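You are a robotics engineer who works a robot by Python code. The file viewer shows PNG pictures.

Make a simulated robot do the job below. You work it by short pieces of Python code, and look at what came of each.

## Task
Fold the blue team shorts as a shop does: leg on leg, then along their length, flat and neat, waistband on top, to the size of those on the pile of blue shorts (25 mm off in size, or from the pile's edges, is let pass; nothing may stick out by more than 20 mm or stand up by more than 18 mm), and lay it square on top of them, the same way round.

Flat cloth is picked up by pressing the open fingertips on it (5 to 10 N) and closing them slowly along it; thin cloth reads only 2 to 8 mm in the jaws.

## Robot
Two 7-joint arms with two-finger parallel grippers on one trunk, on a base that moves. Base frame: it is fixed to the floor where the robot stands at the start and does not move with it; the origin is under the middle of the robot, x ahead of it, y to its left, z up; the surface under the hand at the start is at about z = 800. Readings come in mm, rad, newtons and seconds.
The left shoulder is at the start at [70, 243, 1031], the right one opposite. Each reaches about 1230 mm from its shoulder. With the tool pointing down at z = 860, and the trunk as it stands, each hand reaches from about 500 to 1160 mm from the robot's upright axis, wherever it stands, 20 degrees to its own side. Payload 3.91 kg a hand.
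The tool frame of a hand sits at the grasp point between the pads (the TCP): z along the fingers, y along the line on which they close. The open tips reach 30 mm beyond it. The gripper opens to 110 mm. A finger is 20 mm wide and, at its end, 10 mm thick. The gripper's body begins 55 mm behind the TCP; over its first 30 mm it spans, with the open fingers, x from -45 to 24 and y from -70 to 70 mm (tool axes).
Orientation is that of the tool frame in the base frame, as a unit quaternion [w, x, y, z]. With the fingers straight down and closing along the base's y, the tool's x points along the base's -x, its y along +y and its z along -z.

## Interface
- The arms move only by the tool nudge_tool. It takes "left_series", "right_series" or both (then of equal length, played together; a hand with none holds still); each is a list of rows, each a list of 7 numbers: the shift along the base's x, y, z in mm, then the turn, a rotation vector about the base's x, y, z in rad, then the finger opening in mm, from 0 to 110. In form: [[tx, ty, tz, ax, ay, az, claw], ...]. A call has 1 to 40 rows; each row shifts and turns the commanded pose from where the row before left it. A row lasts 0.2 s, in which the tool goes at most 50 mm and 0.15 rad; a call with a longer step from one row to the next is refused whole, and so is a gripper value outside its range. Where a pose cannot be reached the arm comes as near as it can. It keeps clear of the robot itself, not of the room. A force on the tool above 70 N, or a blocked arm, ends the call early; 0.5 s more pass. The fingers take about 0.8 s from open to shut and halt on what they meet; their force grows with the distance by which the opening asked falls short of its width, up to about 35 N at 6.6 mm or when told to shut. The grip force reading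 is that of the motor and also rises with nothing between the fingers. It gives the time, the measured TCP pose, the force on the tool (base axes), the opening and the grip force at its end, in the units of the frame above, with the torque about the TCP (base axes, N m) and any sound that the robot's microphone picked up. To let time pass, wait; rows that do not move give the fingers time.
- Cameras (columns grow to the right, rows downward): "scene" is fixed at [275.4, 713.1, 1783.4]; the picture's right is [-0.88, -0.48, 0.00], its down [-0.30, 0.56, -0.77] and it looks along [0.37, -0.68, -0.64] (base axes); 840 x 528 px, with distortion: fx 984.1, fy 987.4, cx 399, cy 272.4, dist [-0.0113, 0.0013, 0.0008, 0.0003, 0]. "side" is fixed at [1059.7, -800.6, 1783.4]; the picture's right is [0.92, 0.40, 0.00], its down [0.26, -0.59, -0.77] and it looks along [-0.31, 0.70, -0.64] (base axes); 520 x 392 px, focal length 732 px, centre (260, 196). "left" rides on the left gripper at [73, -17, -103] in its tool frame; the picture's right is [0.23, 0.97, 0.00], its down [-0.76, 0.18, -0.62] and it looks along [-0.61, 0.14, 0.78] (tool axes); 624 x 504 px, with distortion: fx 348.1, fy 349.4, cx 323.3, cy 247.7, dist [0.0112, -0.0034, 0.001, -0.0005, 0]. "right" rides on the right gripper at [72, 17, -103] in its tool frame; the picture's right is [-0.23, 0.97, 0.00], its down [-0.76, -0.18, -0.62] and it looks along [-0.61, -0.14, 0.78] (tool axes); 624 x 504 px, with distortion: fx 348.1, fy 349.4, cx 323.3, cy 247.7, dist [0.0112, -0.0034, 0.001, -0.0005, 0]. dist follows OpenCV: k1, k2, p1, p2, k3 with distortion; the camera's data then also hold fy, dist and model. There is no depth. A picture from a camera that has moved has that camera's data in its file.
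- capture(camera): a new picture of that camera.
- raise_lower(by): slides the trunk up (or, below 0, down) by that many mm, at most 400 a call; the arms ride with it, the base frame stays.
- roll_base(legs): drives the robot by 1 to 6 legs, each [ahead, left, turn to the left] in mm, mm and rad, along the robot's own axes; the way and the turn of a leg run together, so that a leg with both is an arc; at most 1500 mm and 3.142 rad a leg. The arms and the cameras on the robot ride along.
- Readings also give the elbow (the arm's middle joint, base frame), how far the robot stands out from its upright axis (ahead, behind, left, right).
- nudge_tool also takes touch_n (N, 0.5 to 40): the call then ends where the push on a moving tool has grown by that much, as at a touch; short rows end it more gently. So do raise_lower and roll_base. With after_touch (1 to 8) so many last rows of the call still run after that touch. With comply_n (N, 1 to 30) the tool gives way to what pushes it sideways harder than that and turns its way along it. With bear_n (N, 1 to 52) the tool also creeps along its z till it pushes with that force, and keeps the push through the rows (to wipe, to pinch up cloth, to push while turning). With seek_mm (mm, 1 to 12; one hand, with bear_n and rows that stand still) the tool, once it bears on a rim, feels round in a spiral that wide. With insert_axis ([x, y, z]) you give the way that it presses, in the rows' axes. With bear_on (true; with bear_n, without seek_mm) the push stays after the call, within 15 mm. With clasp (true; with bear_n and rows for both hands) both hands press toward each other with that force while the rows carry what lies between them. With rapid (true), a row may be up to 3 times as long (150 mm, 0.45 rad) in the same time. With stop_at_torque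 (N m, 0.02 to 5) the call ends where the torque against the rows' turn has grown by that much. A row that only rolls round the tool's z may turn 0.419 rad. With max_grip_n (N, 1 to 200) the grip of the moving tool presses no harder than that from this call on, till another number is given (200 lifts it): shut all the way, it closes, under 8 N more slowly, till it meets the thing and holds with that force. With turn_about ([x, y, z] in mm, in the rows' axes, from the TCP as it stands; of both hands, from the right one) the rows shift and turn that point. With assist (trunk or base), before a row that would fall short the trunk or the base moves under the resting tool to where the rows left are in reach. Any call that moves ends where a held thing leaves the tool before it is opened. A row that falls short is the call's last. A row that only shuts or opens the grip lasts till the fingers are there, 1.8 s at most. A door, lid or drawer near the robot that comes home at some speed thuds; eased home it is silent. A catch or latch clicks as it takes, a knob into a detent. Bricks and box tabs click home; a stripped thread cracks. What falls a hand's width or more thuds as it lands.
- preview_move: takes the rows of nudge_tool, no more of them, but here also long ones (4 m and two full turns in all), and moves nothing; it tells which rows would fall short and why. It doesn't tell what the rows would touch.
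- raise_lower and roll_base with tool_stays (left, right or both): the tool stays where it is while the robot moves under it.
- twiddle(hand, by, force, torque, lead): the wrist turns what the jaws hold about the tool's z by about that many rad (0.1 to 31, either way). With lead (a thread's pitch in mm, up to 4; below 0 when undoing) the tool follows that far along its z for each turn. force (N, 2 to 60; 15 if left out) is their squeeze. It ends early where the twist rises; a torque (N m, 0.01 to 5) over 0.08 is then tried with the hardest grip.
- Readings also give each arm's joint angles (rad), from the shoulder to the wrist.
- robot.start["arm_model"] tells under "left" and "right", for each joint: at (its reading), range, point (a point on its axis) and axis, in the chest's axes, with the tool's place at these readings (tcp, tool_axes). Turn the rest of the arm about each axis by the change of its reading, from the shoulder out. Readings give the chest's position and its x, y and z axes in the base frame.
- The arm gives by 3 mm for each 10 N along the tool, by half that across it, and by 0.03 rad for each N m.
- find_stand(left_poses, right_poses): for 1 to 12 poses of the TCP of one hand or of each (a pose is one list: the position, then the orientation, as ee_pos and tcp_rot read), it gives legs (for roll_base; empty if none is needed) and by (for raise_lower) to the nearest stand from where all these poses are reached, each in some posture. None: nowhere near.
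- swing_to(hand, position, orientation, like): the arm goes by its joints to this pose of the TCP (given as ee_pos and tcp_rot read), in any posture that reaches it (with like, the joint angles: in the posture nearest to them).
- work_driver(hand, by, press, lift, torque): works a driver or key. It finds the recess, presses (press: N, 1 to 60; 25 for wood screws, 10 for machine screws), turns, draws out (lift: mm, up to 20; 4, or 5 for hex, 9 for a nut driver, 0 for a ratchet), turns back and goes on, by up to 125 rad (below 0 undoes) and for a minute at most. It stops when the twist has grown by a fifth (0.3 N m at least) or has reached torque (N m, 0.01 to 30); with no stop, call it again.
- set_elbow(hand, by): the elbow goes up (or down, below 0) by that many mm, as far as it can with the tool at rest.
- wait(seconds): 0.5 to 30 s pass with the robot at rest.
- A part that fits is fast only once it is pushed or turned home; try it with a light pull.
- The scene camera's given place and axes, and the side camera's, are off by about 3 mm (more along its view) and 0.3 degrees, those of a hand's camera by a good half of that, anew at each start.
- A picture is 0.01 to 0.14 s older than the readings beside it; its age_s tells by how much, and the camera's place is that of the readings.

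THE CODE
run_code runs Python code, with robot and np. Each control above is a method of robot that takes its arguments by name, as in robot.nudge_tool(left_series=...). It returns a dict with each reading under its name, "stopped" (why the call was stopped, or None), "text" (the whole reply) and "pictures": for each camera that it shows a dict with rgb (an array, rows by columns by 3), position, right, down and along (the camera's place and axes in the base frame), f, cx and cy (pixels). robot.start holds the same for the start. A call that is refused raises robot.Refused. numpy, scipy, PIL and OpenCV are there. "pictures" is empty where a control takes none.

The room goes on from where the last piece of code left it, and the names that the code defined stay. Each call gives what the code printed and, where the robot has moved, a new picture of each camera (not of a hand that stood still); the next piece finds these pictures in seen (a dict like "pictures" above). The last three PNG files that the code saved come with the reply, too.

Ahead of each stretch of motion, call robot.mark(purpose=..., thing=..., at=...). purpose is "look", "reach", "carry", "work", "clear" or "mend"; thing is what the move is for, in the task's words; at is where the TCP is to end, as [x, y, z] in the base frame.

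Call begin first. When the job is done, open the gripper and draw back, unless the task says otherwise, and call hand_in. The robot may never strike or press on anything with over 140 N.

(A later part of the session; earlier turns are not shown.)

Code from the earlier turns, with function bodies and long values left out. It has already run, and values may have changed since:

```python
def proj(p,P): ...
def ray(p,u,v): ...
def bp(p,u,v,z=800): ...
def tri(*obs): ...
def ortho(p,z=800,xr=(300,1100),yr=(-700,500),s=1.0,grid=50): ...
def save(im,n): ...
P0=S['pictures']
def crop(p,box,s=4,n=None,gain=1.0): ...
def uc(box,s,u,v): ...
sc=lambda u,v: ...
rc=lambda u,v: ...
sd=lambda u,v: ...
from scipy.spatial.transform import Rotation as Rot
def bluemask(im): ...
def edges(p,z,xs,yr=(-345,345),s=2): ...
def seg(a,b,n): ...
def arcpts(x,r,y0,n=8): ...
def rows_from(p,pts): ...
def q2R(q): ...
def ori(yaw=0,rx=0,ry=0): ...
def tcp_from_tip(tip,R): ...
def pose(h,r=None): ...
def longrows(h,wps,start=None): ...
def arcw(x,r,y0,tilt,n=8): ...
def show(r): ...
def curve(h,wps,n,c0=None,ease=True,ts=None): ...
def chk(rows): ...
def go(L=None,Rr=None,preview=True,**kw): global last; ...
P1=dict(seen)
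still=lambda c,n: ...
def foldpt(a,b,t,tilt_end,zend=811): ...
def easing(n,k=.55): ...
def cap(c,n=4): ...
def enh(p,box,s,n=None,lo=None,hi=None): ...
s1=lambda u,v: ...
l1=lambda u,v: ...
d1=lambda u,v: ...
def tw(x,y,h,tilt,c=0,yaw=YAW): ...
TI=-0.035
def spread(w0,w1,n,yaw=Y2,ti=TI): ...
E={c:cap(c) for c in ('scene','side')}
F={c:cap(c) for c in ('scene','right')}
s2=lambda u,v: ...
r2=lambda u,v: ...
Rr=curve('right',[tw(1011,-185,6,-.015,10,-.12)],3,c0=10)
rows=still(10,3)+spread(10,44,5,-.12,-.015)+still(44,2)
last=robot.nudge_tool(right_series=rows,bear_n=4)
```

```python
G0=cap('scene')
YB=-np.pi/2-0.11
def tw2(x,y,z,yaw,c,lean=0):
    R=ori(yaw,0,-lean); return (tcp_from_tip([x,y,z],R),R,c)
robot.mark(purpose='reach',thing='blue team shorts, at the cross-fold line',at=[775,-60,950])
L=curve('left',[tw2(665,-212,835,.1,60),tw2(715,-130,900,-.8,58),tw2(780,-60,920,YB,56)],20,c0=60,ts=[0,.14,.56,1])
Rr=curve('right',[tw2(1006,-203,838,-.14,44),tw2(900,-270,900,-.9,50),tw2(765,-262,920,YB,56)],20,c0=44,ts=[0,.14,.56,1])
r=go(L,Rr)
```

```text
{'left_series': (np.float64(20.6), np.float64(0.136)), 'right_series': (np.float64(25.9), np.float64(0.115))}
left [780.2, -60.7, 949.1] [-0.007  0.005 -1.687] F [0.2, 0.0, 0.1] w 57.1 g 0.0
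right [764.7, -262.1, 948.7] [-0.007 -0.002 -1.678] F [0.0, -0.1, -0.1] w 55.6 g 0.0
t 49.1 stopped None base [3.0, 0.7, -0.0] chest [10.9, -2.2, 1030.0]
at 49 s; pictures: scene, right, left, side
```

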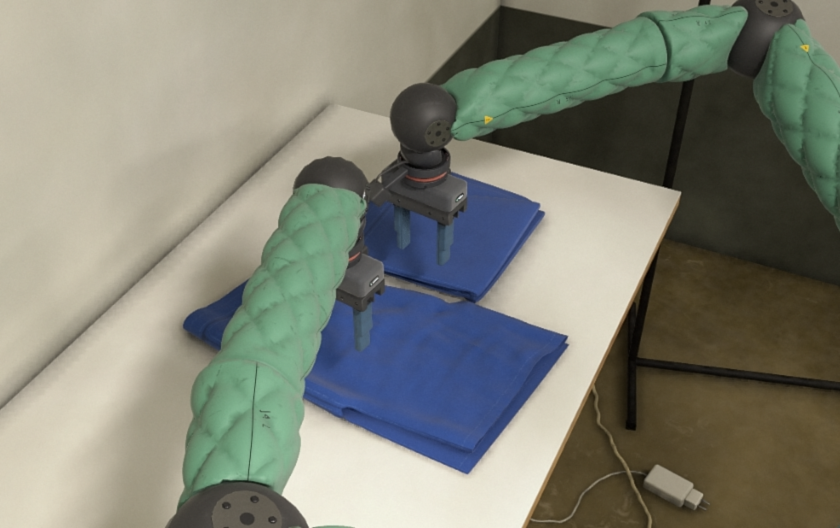

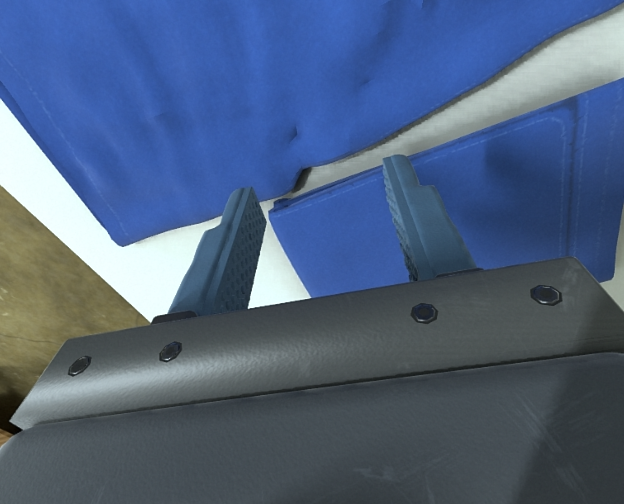

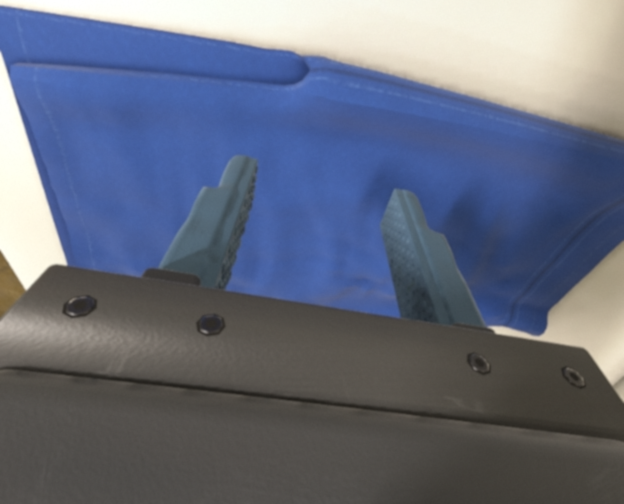

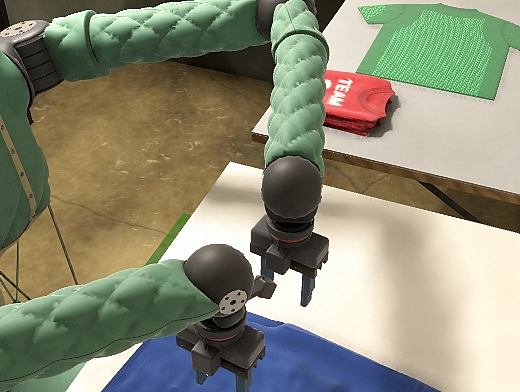

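```python
H={c:cap(c) for c in ('scene','left','right','side')}
box=((520,1090),(-380,40))
def o(p,z,g=1.4): return np.clip(ortho(p,z,*box,1.8,20)*g,0,255).astype(np.uint8)
save(np.hstack([o(H['scene'],808),o(G0,808)]),'o1.png')
save(np.hstack([o(H['left'],808,1.1),o(H['right'],808,1.2)]),'o2.png')
enh(H['right'],(0,0,624,320),2.4,'c1.png')
```

```text
at 49 s; pictures: o1.png, o2.png, c1.png
```

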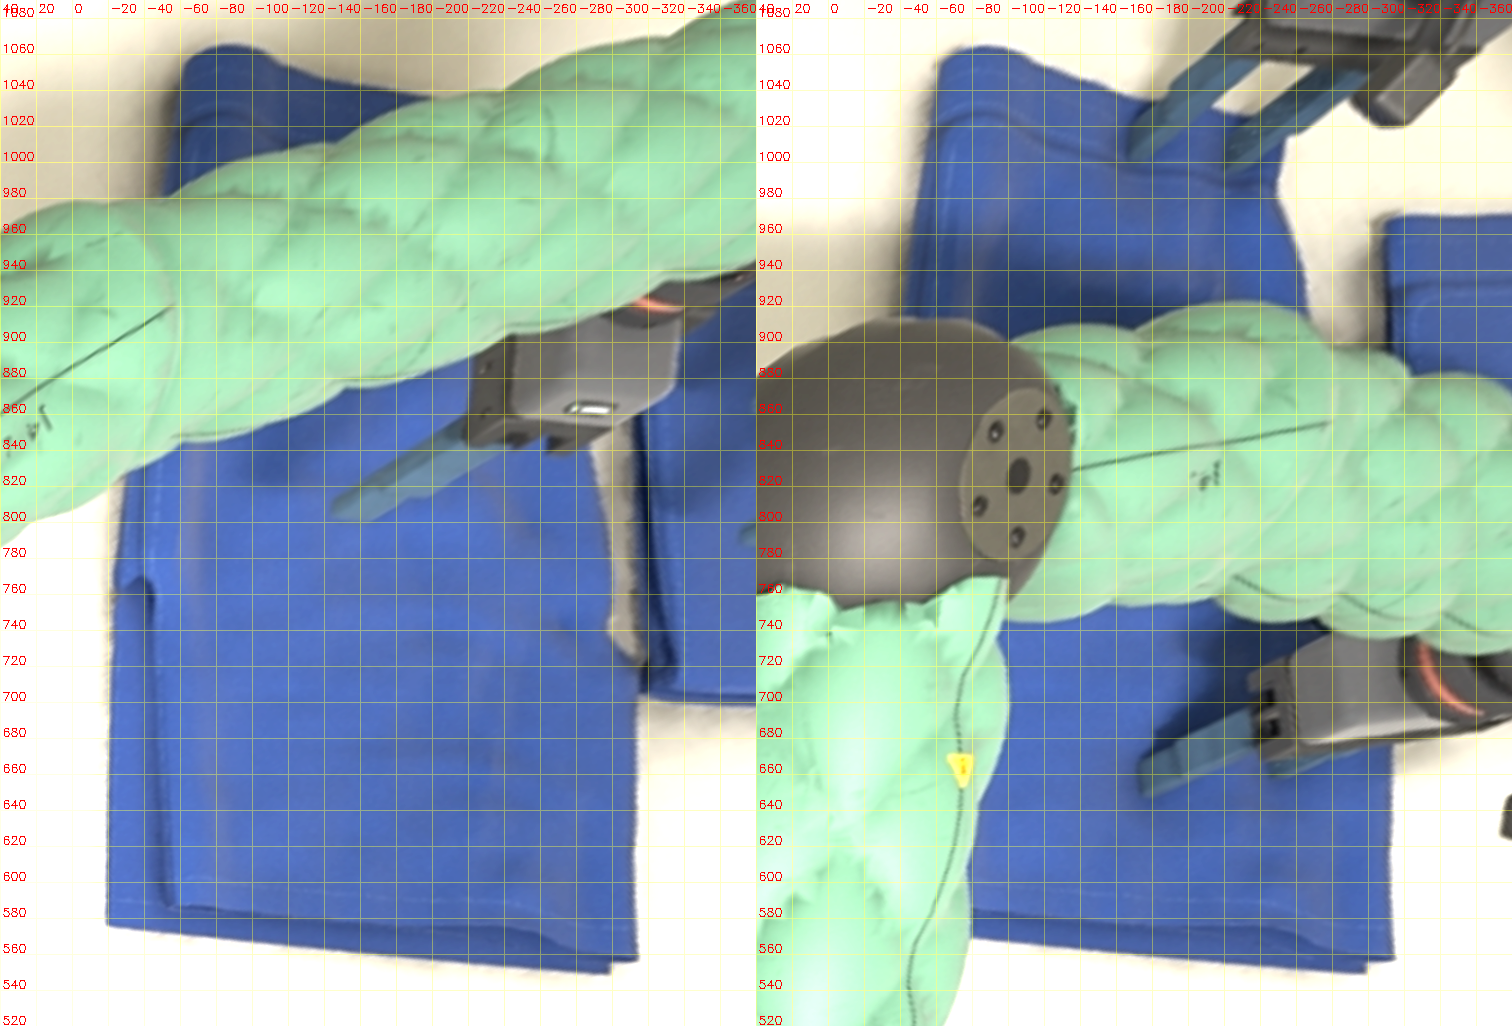

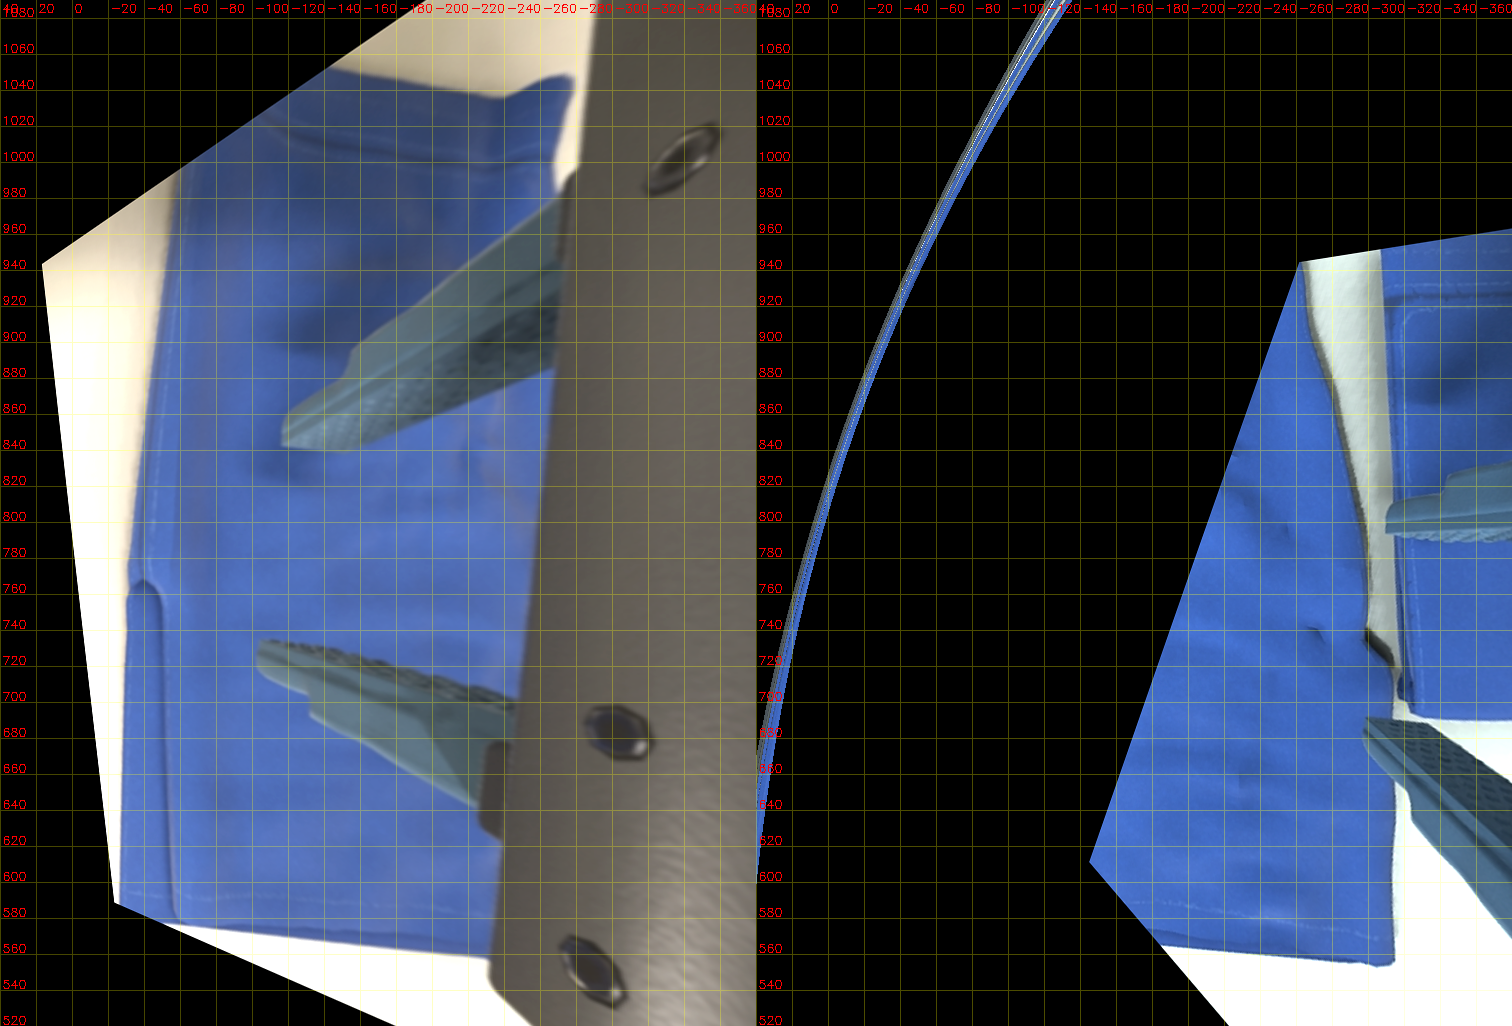

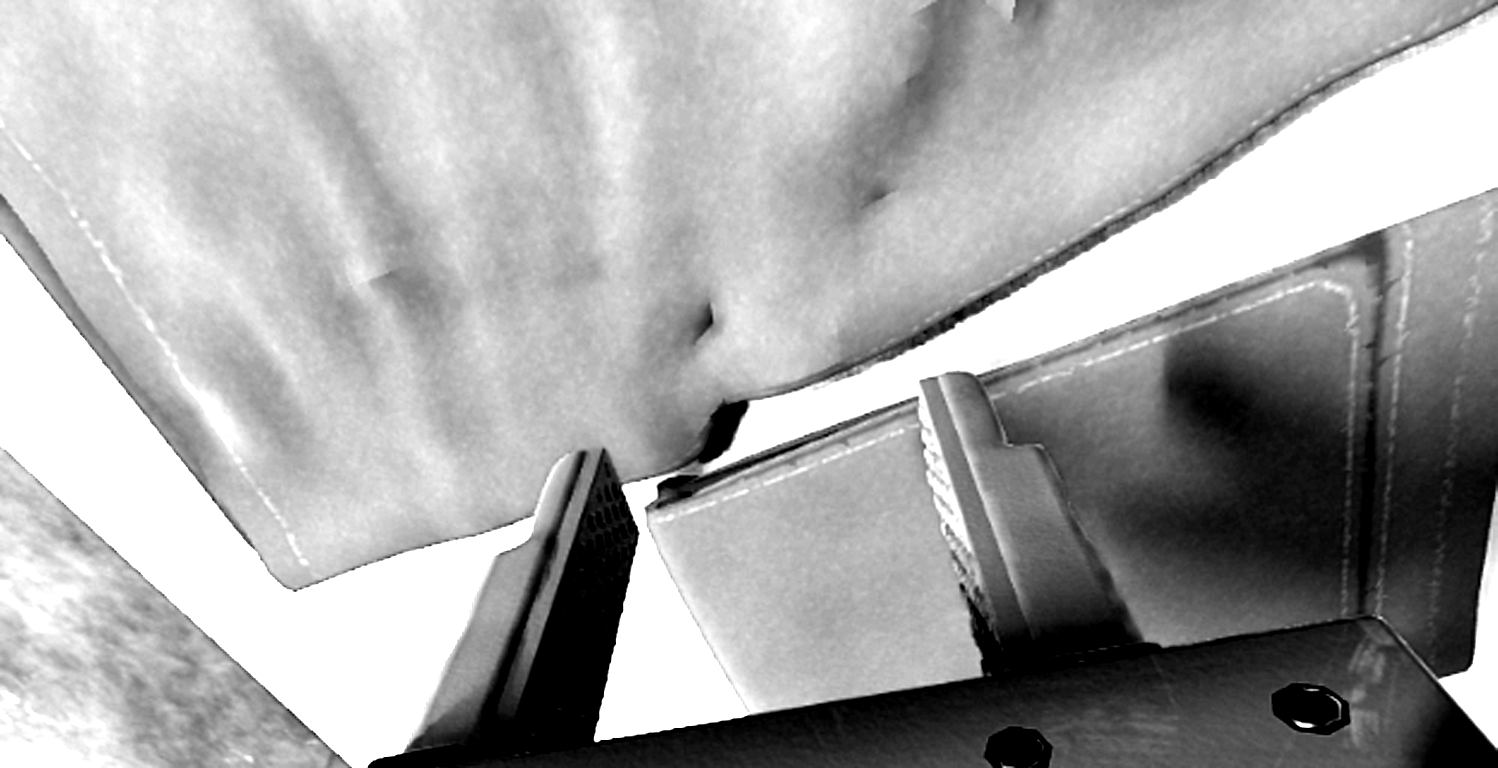

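```python
sc0=P0['scene']
for n,u,v in [('charger',672,487),('plug tip',708,503),('cable a',650,527),('cable b',595,390),('cable c',540,520),('stand foot',631,428),('floor corner',840,290)]:
    print(n,bp(sc0,u,v,10).round())
for n,u,v in [('green plate',185,215),('green plate2',130,292),('base edge',95,335),('base edge2',45,300)]:
    print(n,bp(P1['side'],u,v,10).round(),bp(P1['side'],u,v,150).round())
YF=-np.pi/2-np.radians(5); YP=-np.pi/2+np.radians(2.2)
GL=np.array([785.5,-67]); GR=np.array([767.6,-272])
TL=np.array([724,-346.]); TR=TL+np.linalg.norm(GL-GR)*np.array([np.sin(np.radians(2.2)),-np.cos(np.radians(2.2))])
print(TL,TR)
def plan(g,t):
    return [tw2(*g,806,YF,56),tw2(*g,1090,YF,0),tw2(t[0]+255,t[1],1090,YP,0,.3),tw2(t[0]+190,t[1],1015,YP,0,.45),tw2(t[0]+100,t[1],935,YP,0,.7),tw2(t[0],t[1],838,YP,0,1.0),tw2(t[0]-50,t[1],860,YP,30,1.0)]
print(robot.preview_move(left_series=longrows('left',plan(GL,TL)),right_series=longrows('right',plan(GR,TR)))['text'])
def pl(w): 
    q=w[1].as_quat(); return [*map(float,w[0]),float(q[3]),*map(float,q[:3])]
print(robot.find_stand(left_poses=[pl(w) for w in plan(GL,TL)[2:]],right_poses=[pl(w) for w in plan(GR,TR)[2:]])['text'])
print(last['left_joint angles'],last['right_joint angles'],last['left_elbow'],last['right_elbow'],last['stands out'])
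```

```text
charger [ 402. -803.   10.]
plug tip [ 320. -798.   10.]
cable a [ 413. -676.   10.]
cable b [  656. -1004.    10.]
cable c [ 629. -580.   10.]
stand foot [ 538. -927.   10.]
floor corner [  188. -1690.    10.]
green plate [  5. 920.  10.] [ 88. 785. 150.]
green plate2 [ 20. 514.  10.] [102. 410. 150.]
base edge [ 15. 318.  10.] [ 97. 230. 150.]
base edge2 [-213.  374.   10.] [-112.  282.  150.]
[ 724. -346.] [ 731.8994435  -551.62832682]
left hand would fall short: row 3 (row 3: joint 2 at its end (1 is at the shoulder); short by 31.0 mm and 0.035 rad; another posture of the arm reaches the last pose; with assist the robot looks for a place from which the rows are in reach)
legs: [[150.0, -75.0, 0.0], [0.0, 0.0, -0.262]]
by: 0.0
[1.843, 0.365, -1.71, 1.623, 1.819, -1.515, -0.452] [1.993, 0.864, -1.904, 1.831, -1.321, 1.499, -0.55] [571.0, 401.0, 1165.0] [420.0, -631.0, 1174.0] [840.0, 270.0, 480.0, 730.0]
at 49 s; pictures: scene, side
```

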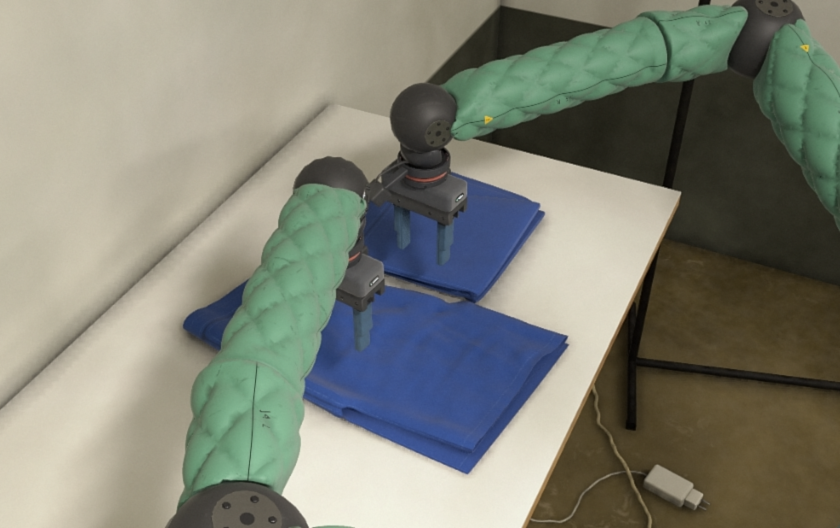

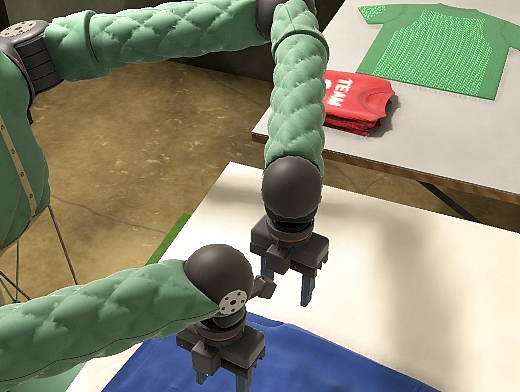

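```python
for ln,ex in ((.5,0),(.55,15),(.6,25),(.7,40)):
    def plan(g,t):
        return [tw2(*g,806,YF,56),tw2(*g,1090,YF,0,.1),tw2(t[0]+255+ex,t[1],1090,YP,0,ln),tw2(t[0]+190+ex,t[1],1015,YP,0,ln+.08),tw2(t[0]+100,t[1],935,YP,0,.82),tw2(t[0],t[1],838,YP,0,1.02),tw2(t[0]-50,t[1],860,YP,30,1.02)]
    print(ln,ex,robot.preview_move(left_series=longrows('left',plan(GL,TL)),right_series=longrows('right',plan(GR,TR)))['text'])
robot.mark(purpose='reach',thing='blue team shorts, at the cross-fold line',at=[785,-67,835])
L=curve('left',[tw2(*GL,811,YF,58)],6,c0=56); Rr=curve('right',[tw2(*GR,811,YF,58)],6,c0=56)
r=go(L,Rr)
last=robot.nudge_tool(left_series=still(58,5),right_series=still(58,5),bear_n=8); show(last)
```

```text
0.5 0 every row is in reach
0.55 15 every row is in reach
0.6 25 every row is in reach
0.7 40 every row is in reach
{'left_series': (np.float64(22.5), np.float64(0.006)), 'right_series': (np.float64(22.4), np.float64(0.004))}
left [785.5, -66.9, 840.8] [ 0.     0.    -1.651] F [0.0, 0.0, 0.5] w 57.1 g 0.0
right [768.6, -272.8, 841.2] [ 0.002  0.007 -1.66 ] F [-0.2, 0.1, 0.0] w 58.6 g 0.0
t 51.7 stopped None base [3.0, 0.7, -0.0] chest [11.0, -2.4, 1030.2]
left [785.3, -67.0, 834.4] [ 0.002 -0.002 -1.651] F [-1.2, 0.4, 8.1] w 57.0 g 0.1
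right [768.4, -272.7, 834.0] [ 0.002  0.007 -1.66 ] F [-1.2, -0.6, 7.9] w 57.5 g 0.1
t 53.0 stopped None base [3.0, 0.7, -0.0] chest [9.5, -2.1, 1030.4]
at 53 s; pictures: scene, right, left, side
```

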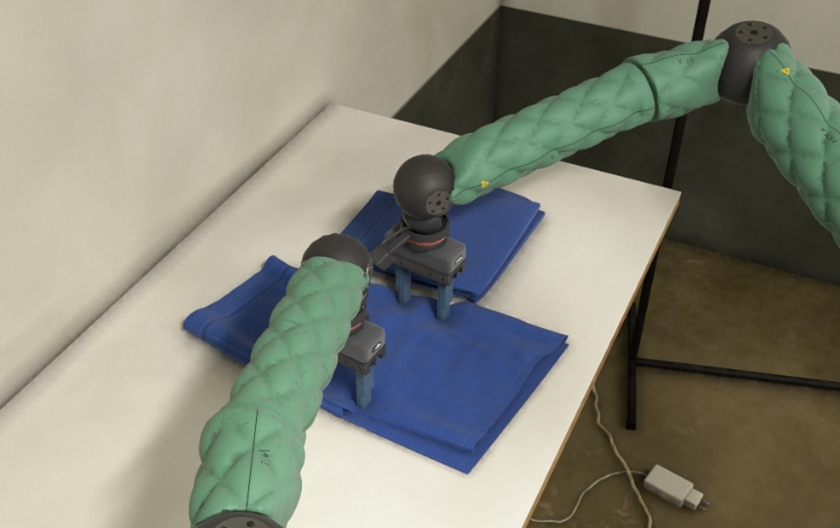

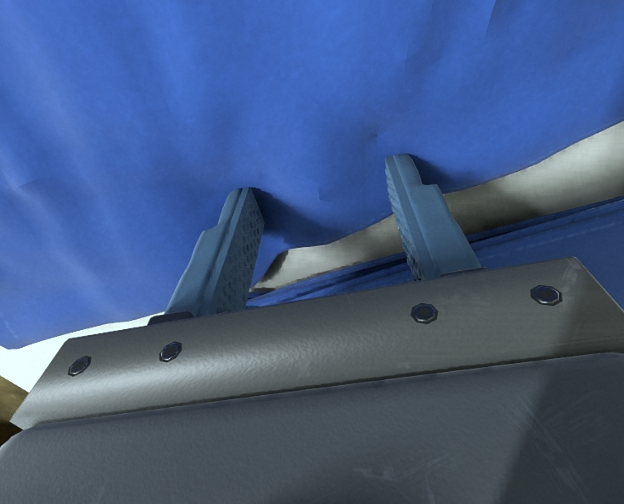

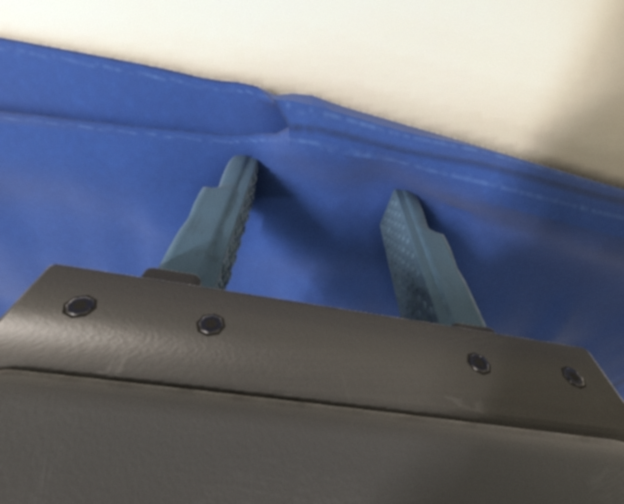

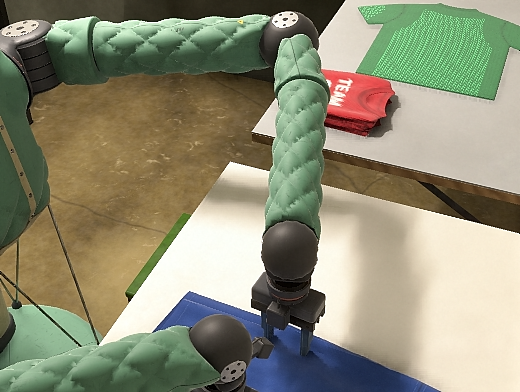

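```python
I={c:cap(c) for c in ('scene',)}
print('waist corner',tri((I['scene'],272,256),(H['left'],543,335)))
robot.mark(purpose='work',thing='blue team shorts: pinch up the cross-fold line',at=[785,-67,835])
rows=[[0,0,0,0,0,0,w] for w in (52,46,40,34,28,22,16,10,4,0,0,0)]
last=robot.nudge_tool(left_series=rows,right_series=rows,bear_n=8); show(last)
```

```text
waist corner (array([1001.16873295, -222.77229464,  851.43574677]), [array([ 1.1, -1. ]), array([ 1.3, -2. ])])
left [785.1, -67.2, 834.6] [-0.004  0.    -1.654] F [-1.6, -0.1, 8.3] w 7.0 g 22.7
right [768.6, -272.0, 834.7] [ 0.002  0.009 -1.657] F [0.0, 0.7, 7.9] w 8.4 g 28.9
t 55.7 stopped None base [3.0, 0.7, -0.0] chest [9.4, -2.0, 1030.3]
at 56 s; pictures: scene, right, left, side
```

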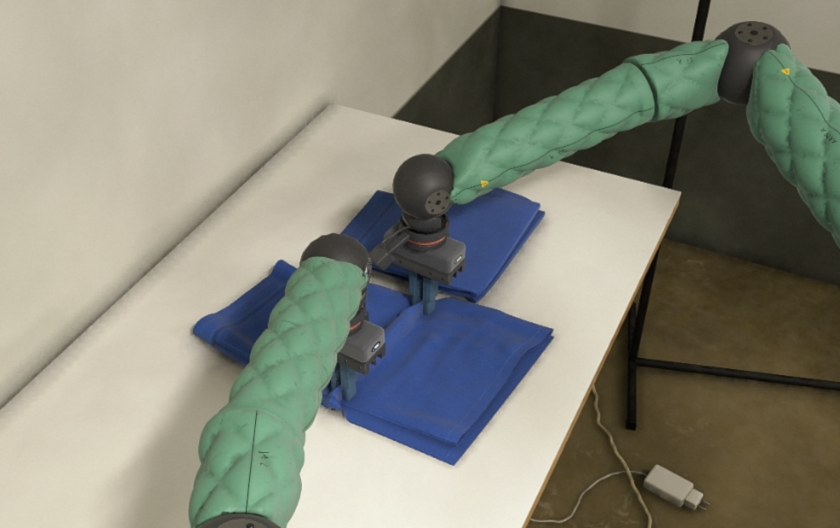

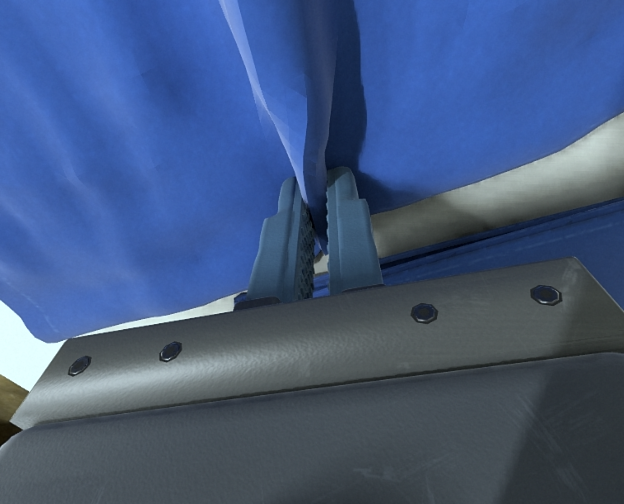

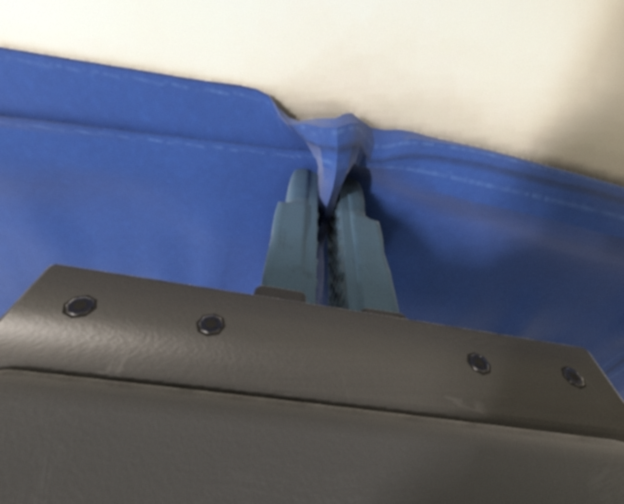

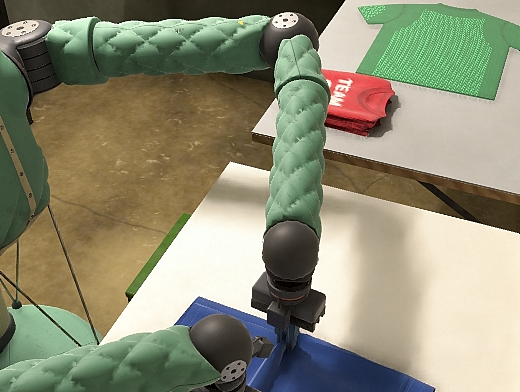

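```python
robot.mark(purpose='work',thing='blue team shorts: lift at the fold line so they fold along their length',at=[800,-65,1120])
L=curve('left',[tw2(GL[0],GL[1]+10,905,YF,0,.05)],6,c0=0); Rr=curve('right',[tw2(GR[0]+1,GR[1]+10,905,YF,0,.05)],6,c0=0)
r=go(L,Rr)
```

```text
{'left_series': (np.float64(20.9), np.float64(0.011)), 'right_series': (np.float64(20.9), np.float64(0.011))}
left [784.4, -56.5, 931.4] [ 0.04  -0.038 -1.654] F [0.1, -0.3, -1.0] w 6.8 g 22.1
right [766.9, -263.0, 931.4] [ 0.036 -0.034 -1.658] F [0.2, 0.5, -0.4] w 8.2 g 28.1
t 59.3 stopped None base [3.0, 0.7, -0.0] chest [10.8, -2.2, 1029.6]
at 60 s; pictures: scene, right, left, side
```

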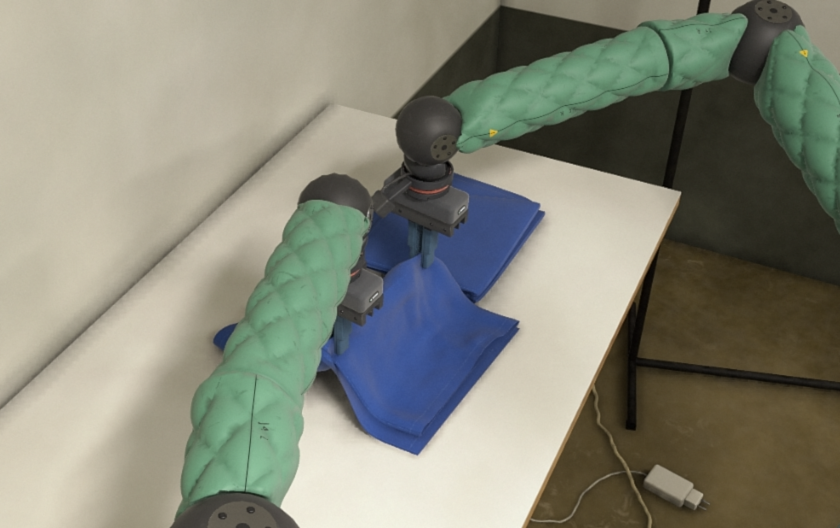

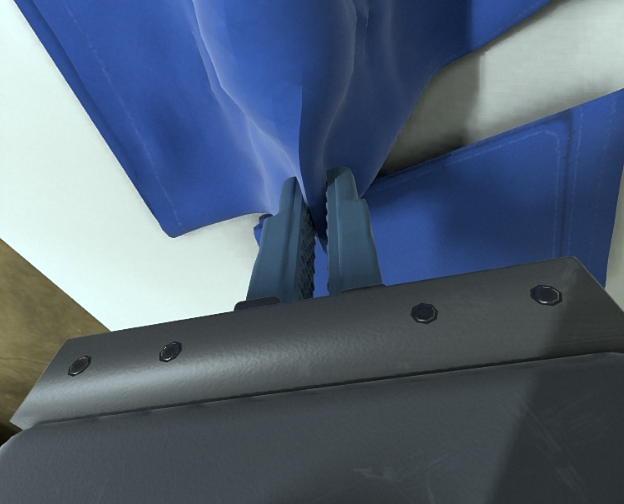

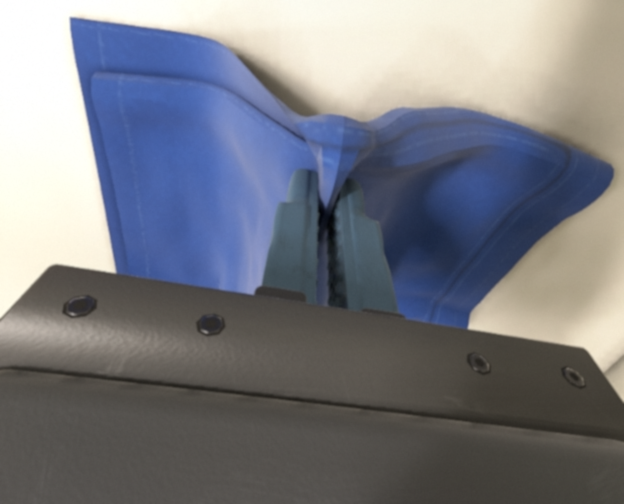

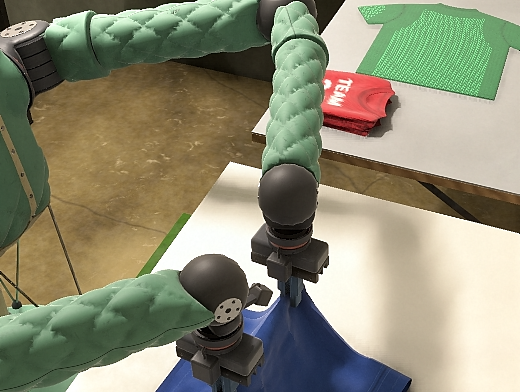

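```python
def pair(cx,cy,z,ang,c,lean,d=None):
    """poses of both hands: left tip at (cx,cy); line to the right hand turned by ang"""
    d=d or DH; yaw=-np.pi/2+ang
    R=Rot.from_rotvec([0,0,ang])*ori(-np.pi/2,0,-lean)
    a=np.array([cx,cy,z]); b=a+d*np.array([np.sin(ang),-np.cos(ang),0])
    return (tcp_from_tip(a,R),R,c),(tcp_from_tip(b,R),R,c)
DH=207
def both(ws,n,c0=0,ts=None,**kw):
    if ts is None:
        P=np.array([pose('left')[0]]+[w[0][0] for w in ws]); d=np.linalg.norm(np.diff(P,axis=0),axis=1); ts=np.r_[0,np.cumsum(d)]/d.sum()
    return go(curve('left',[w[0] for w in ws],n,c0=c0,ts=ts),curve('right',[w[1] for w in ws],n,c0=c0,ts=ts),**kw)
r=both([pair(792,-55,1010,np.radians(-5),0,.1),pair(815,-58,1098,np.radians(-4),0,.18)],9)
```

```text
{'left_series': (np.float64(27.8), np.float64(0.025)), 'right_series': (np.float64(27.8), np.float64(0.025))}
left [809.4, -57.9, 1126.8] [ 0.142 -0.146 -1.64 ] F [0.2, -0.5, -1.4] w 6.8 g 22.0
right [794.2, -263.8, 1127.8] [ 0.142 -0.153 -1.638] F [0.0, 0.4, -1.2] w 8.2 g 27.4
t 62.4 stopped None base [3.0, 0.7, -0.0] chest [10.8, -2.3, 1029.5]
at 63 s; pictures: scene, right, left, side
```

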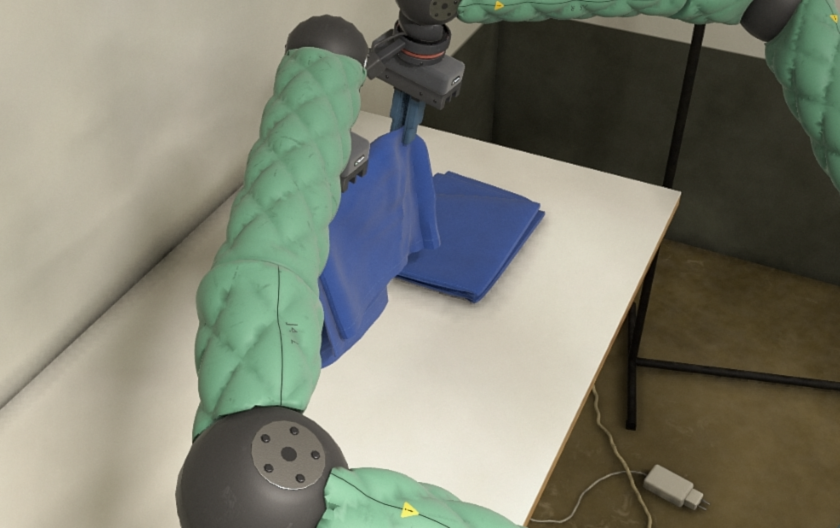

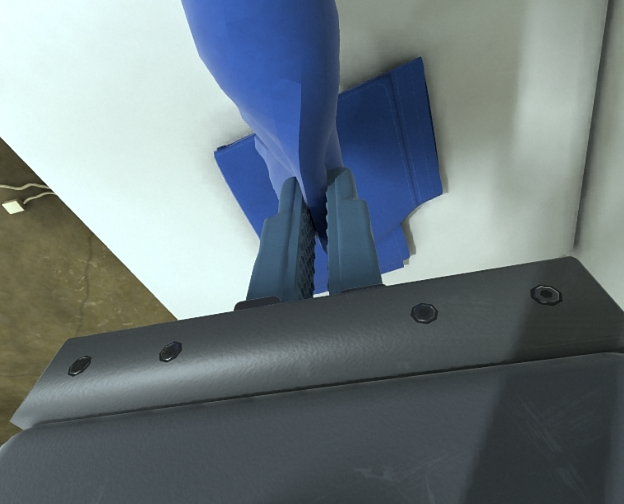

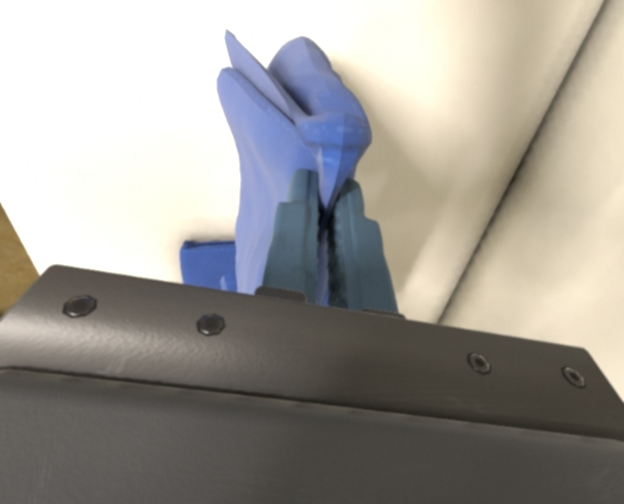

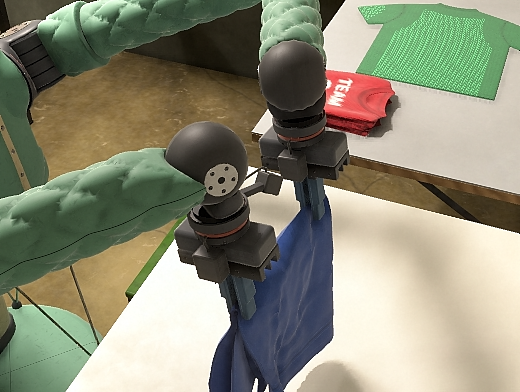

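```python
J={c:cap(c) for c in ('scene','left','side','right')}
crop(J['scene'],(300,110,480,380),4,'c1.png',1.6)
crop(J['side'],(190,190,360,392),5,'c2.png',1.6)
crop(J['left'],(170,10,420,310),3.5,'c3.png',1.0)
```

```text
at 65 s; pictures: c1.png, c2.png, c3.png
```

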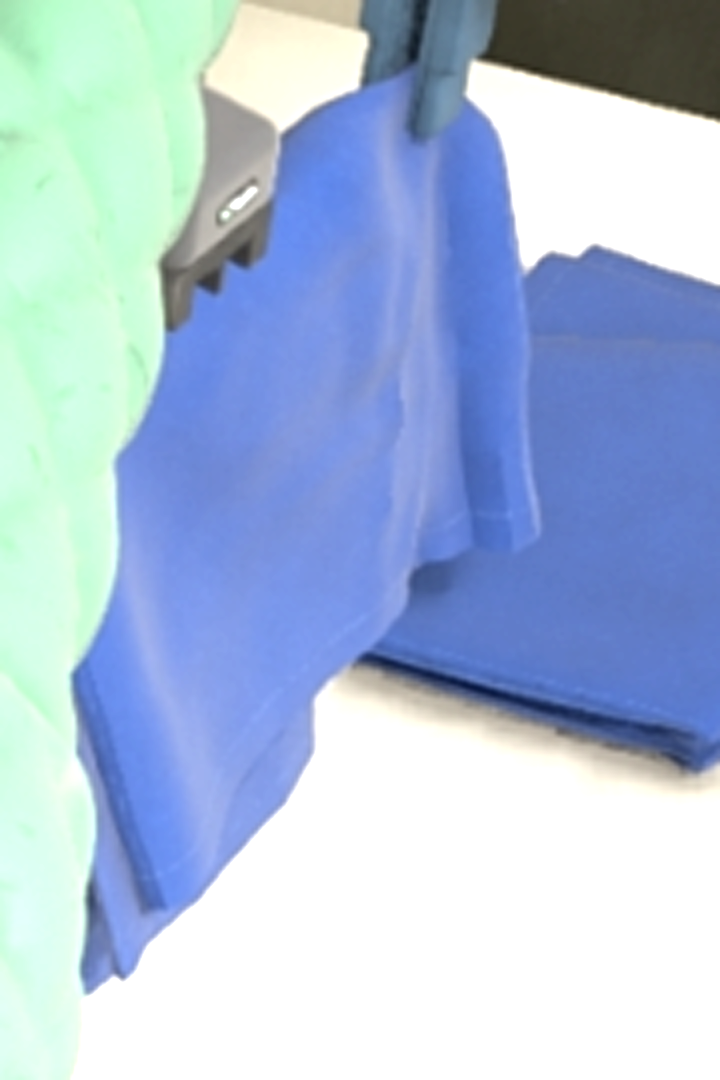

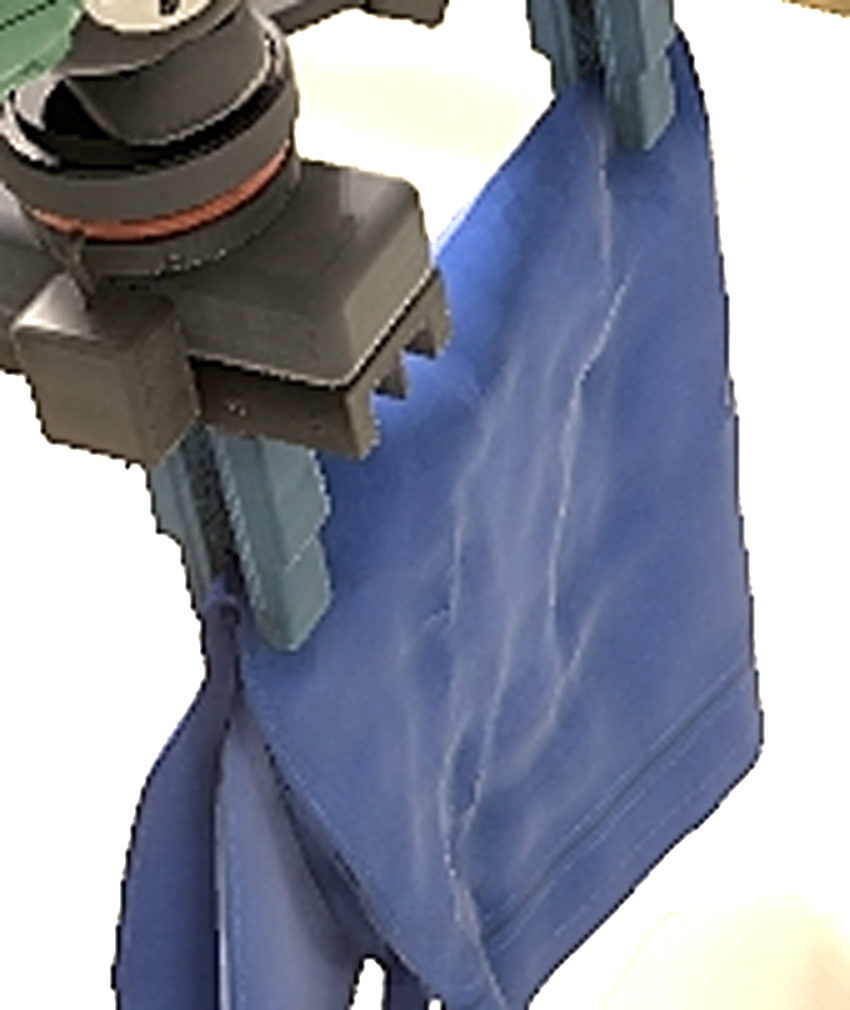

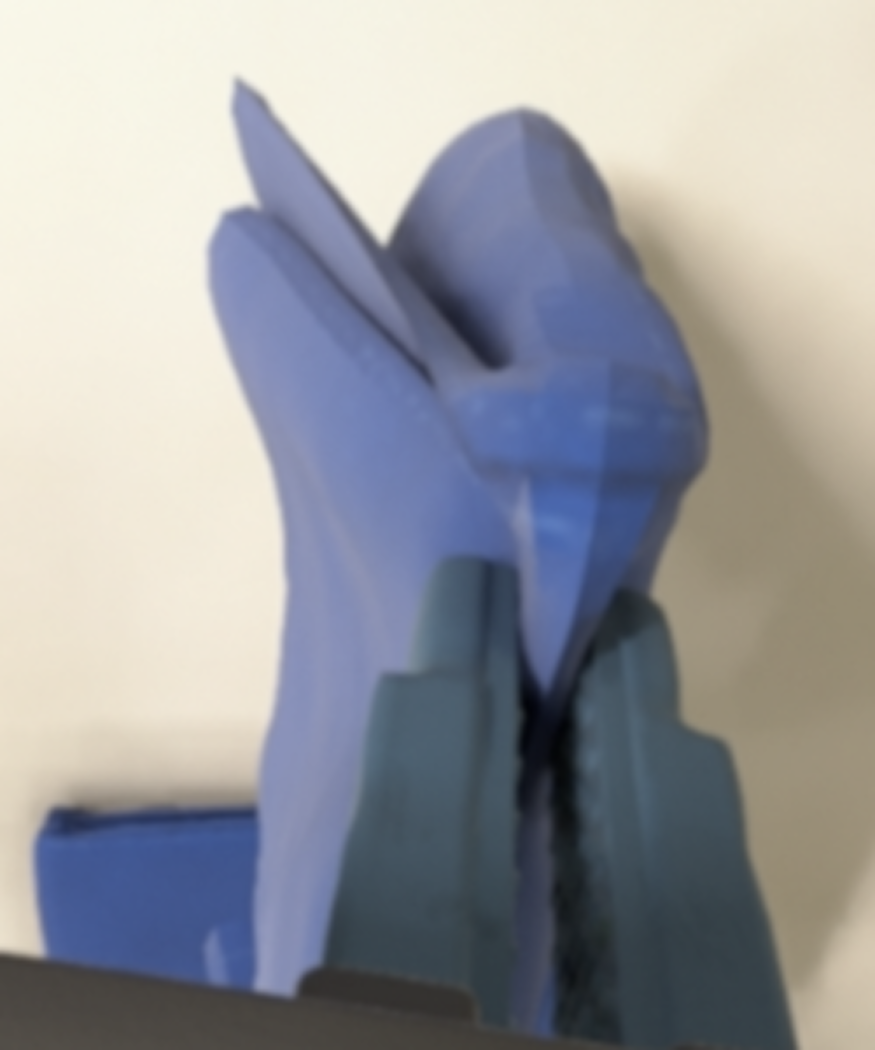

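```python
AP=np.radians(2.2)
def lay(x,z,lean,c=0,dy=0): return pair(x,-346+(x-724)*0.0175+dy,z,AP,c,lean)
carry=[pair(930,-210,1098,np.radians(-1),0,.48),lay(1030,1080,.74)]
down=[lay(1012,1042,.74),lay(975,1016,.75),lay(868,990,.8),lay(818,945,.86),lay(760,885,.94),lay(724,838,1.0),lay(680,862,1.0,30)]
print(robot.preview_move(left_series=longrows('left',[w[0] for w in carry+down]),right_series=longrows('right',[w[1] for w in carry+down]))['text'])
robot.mark(purpose='carry',thing='folded blue team shorts, to the pile of blue shorts',at=[700,-346,854])
r=both(carry,18)
```

```text
every row is in reach
{'left_series': (np.float64(24.6), np.float64(0.04)), 'right_series': (np.float64(25.6), np.float64(0.04))}
left [1010.9, -342.6, 1101.8] [ 0.586 -0.568 -1.458] F [-0.1, -0.4, -1.2] w 6.7 g 21.2
right [1018.4, -548.2, 1101.4] [ 0.588 -0.57  -1.456] F [0.2, 0.1, -1.2] w 7.9 g 27.3
t 69.0 stopped None base [3.0, 0.7, -0.0] chest [11.9, -6.8, 1029.4]
at 69 s; pictures: scene, right, left, side
```

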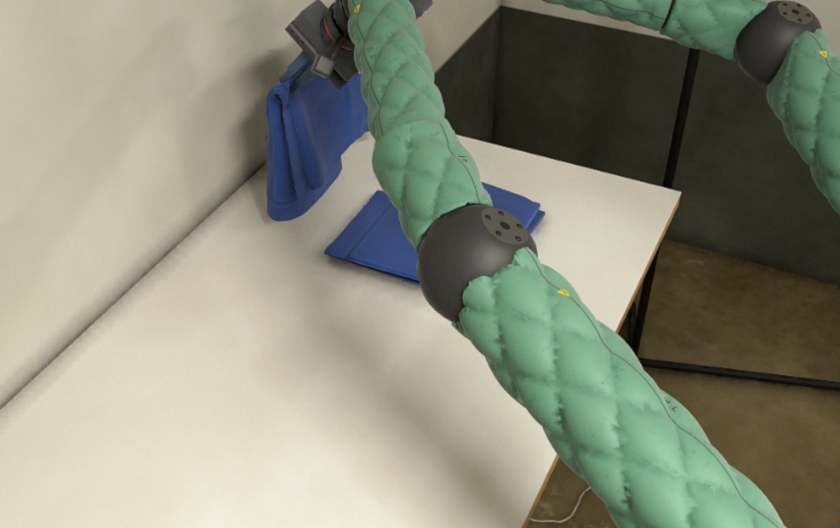

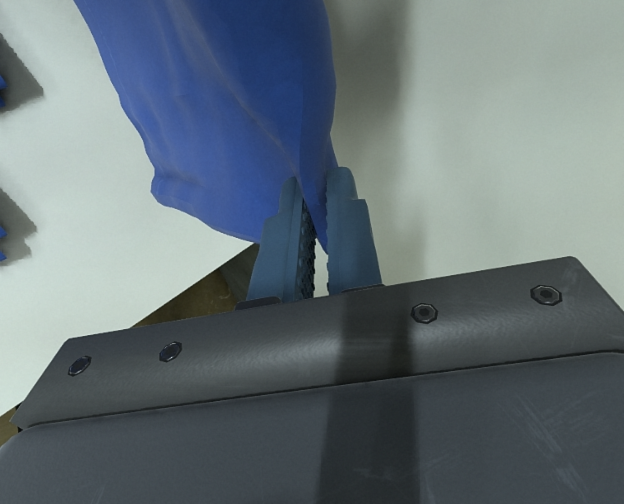

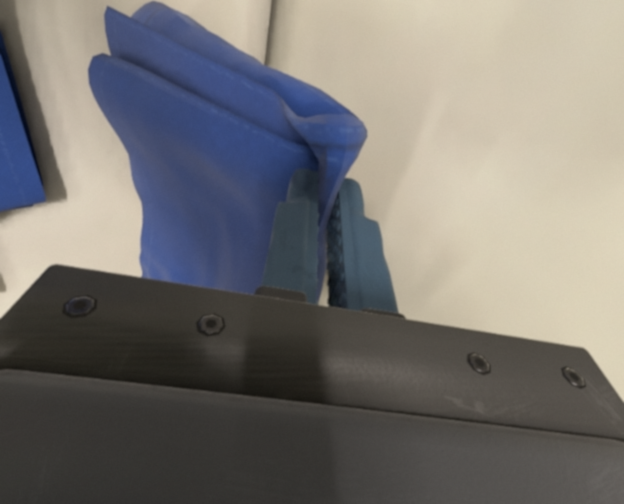

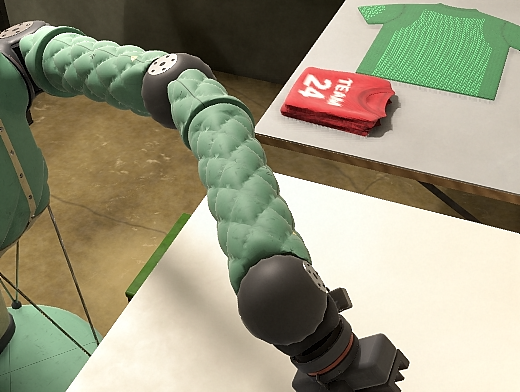

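```python
K={c:cap(c) for c in ('scene','left','right')}
enh(K['scene'],(250,50,400,230),6,'c1.png')
enh(K['left'],(70,0,390,300),3.5,'c2.png')
```

```text
at 71 s; pictures: c1.png, c2.png
```

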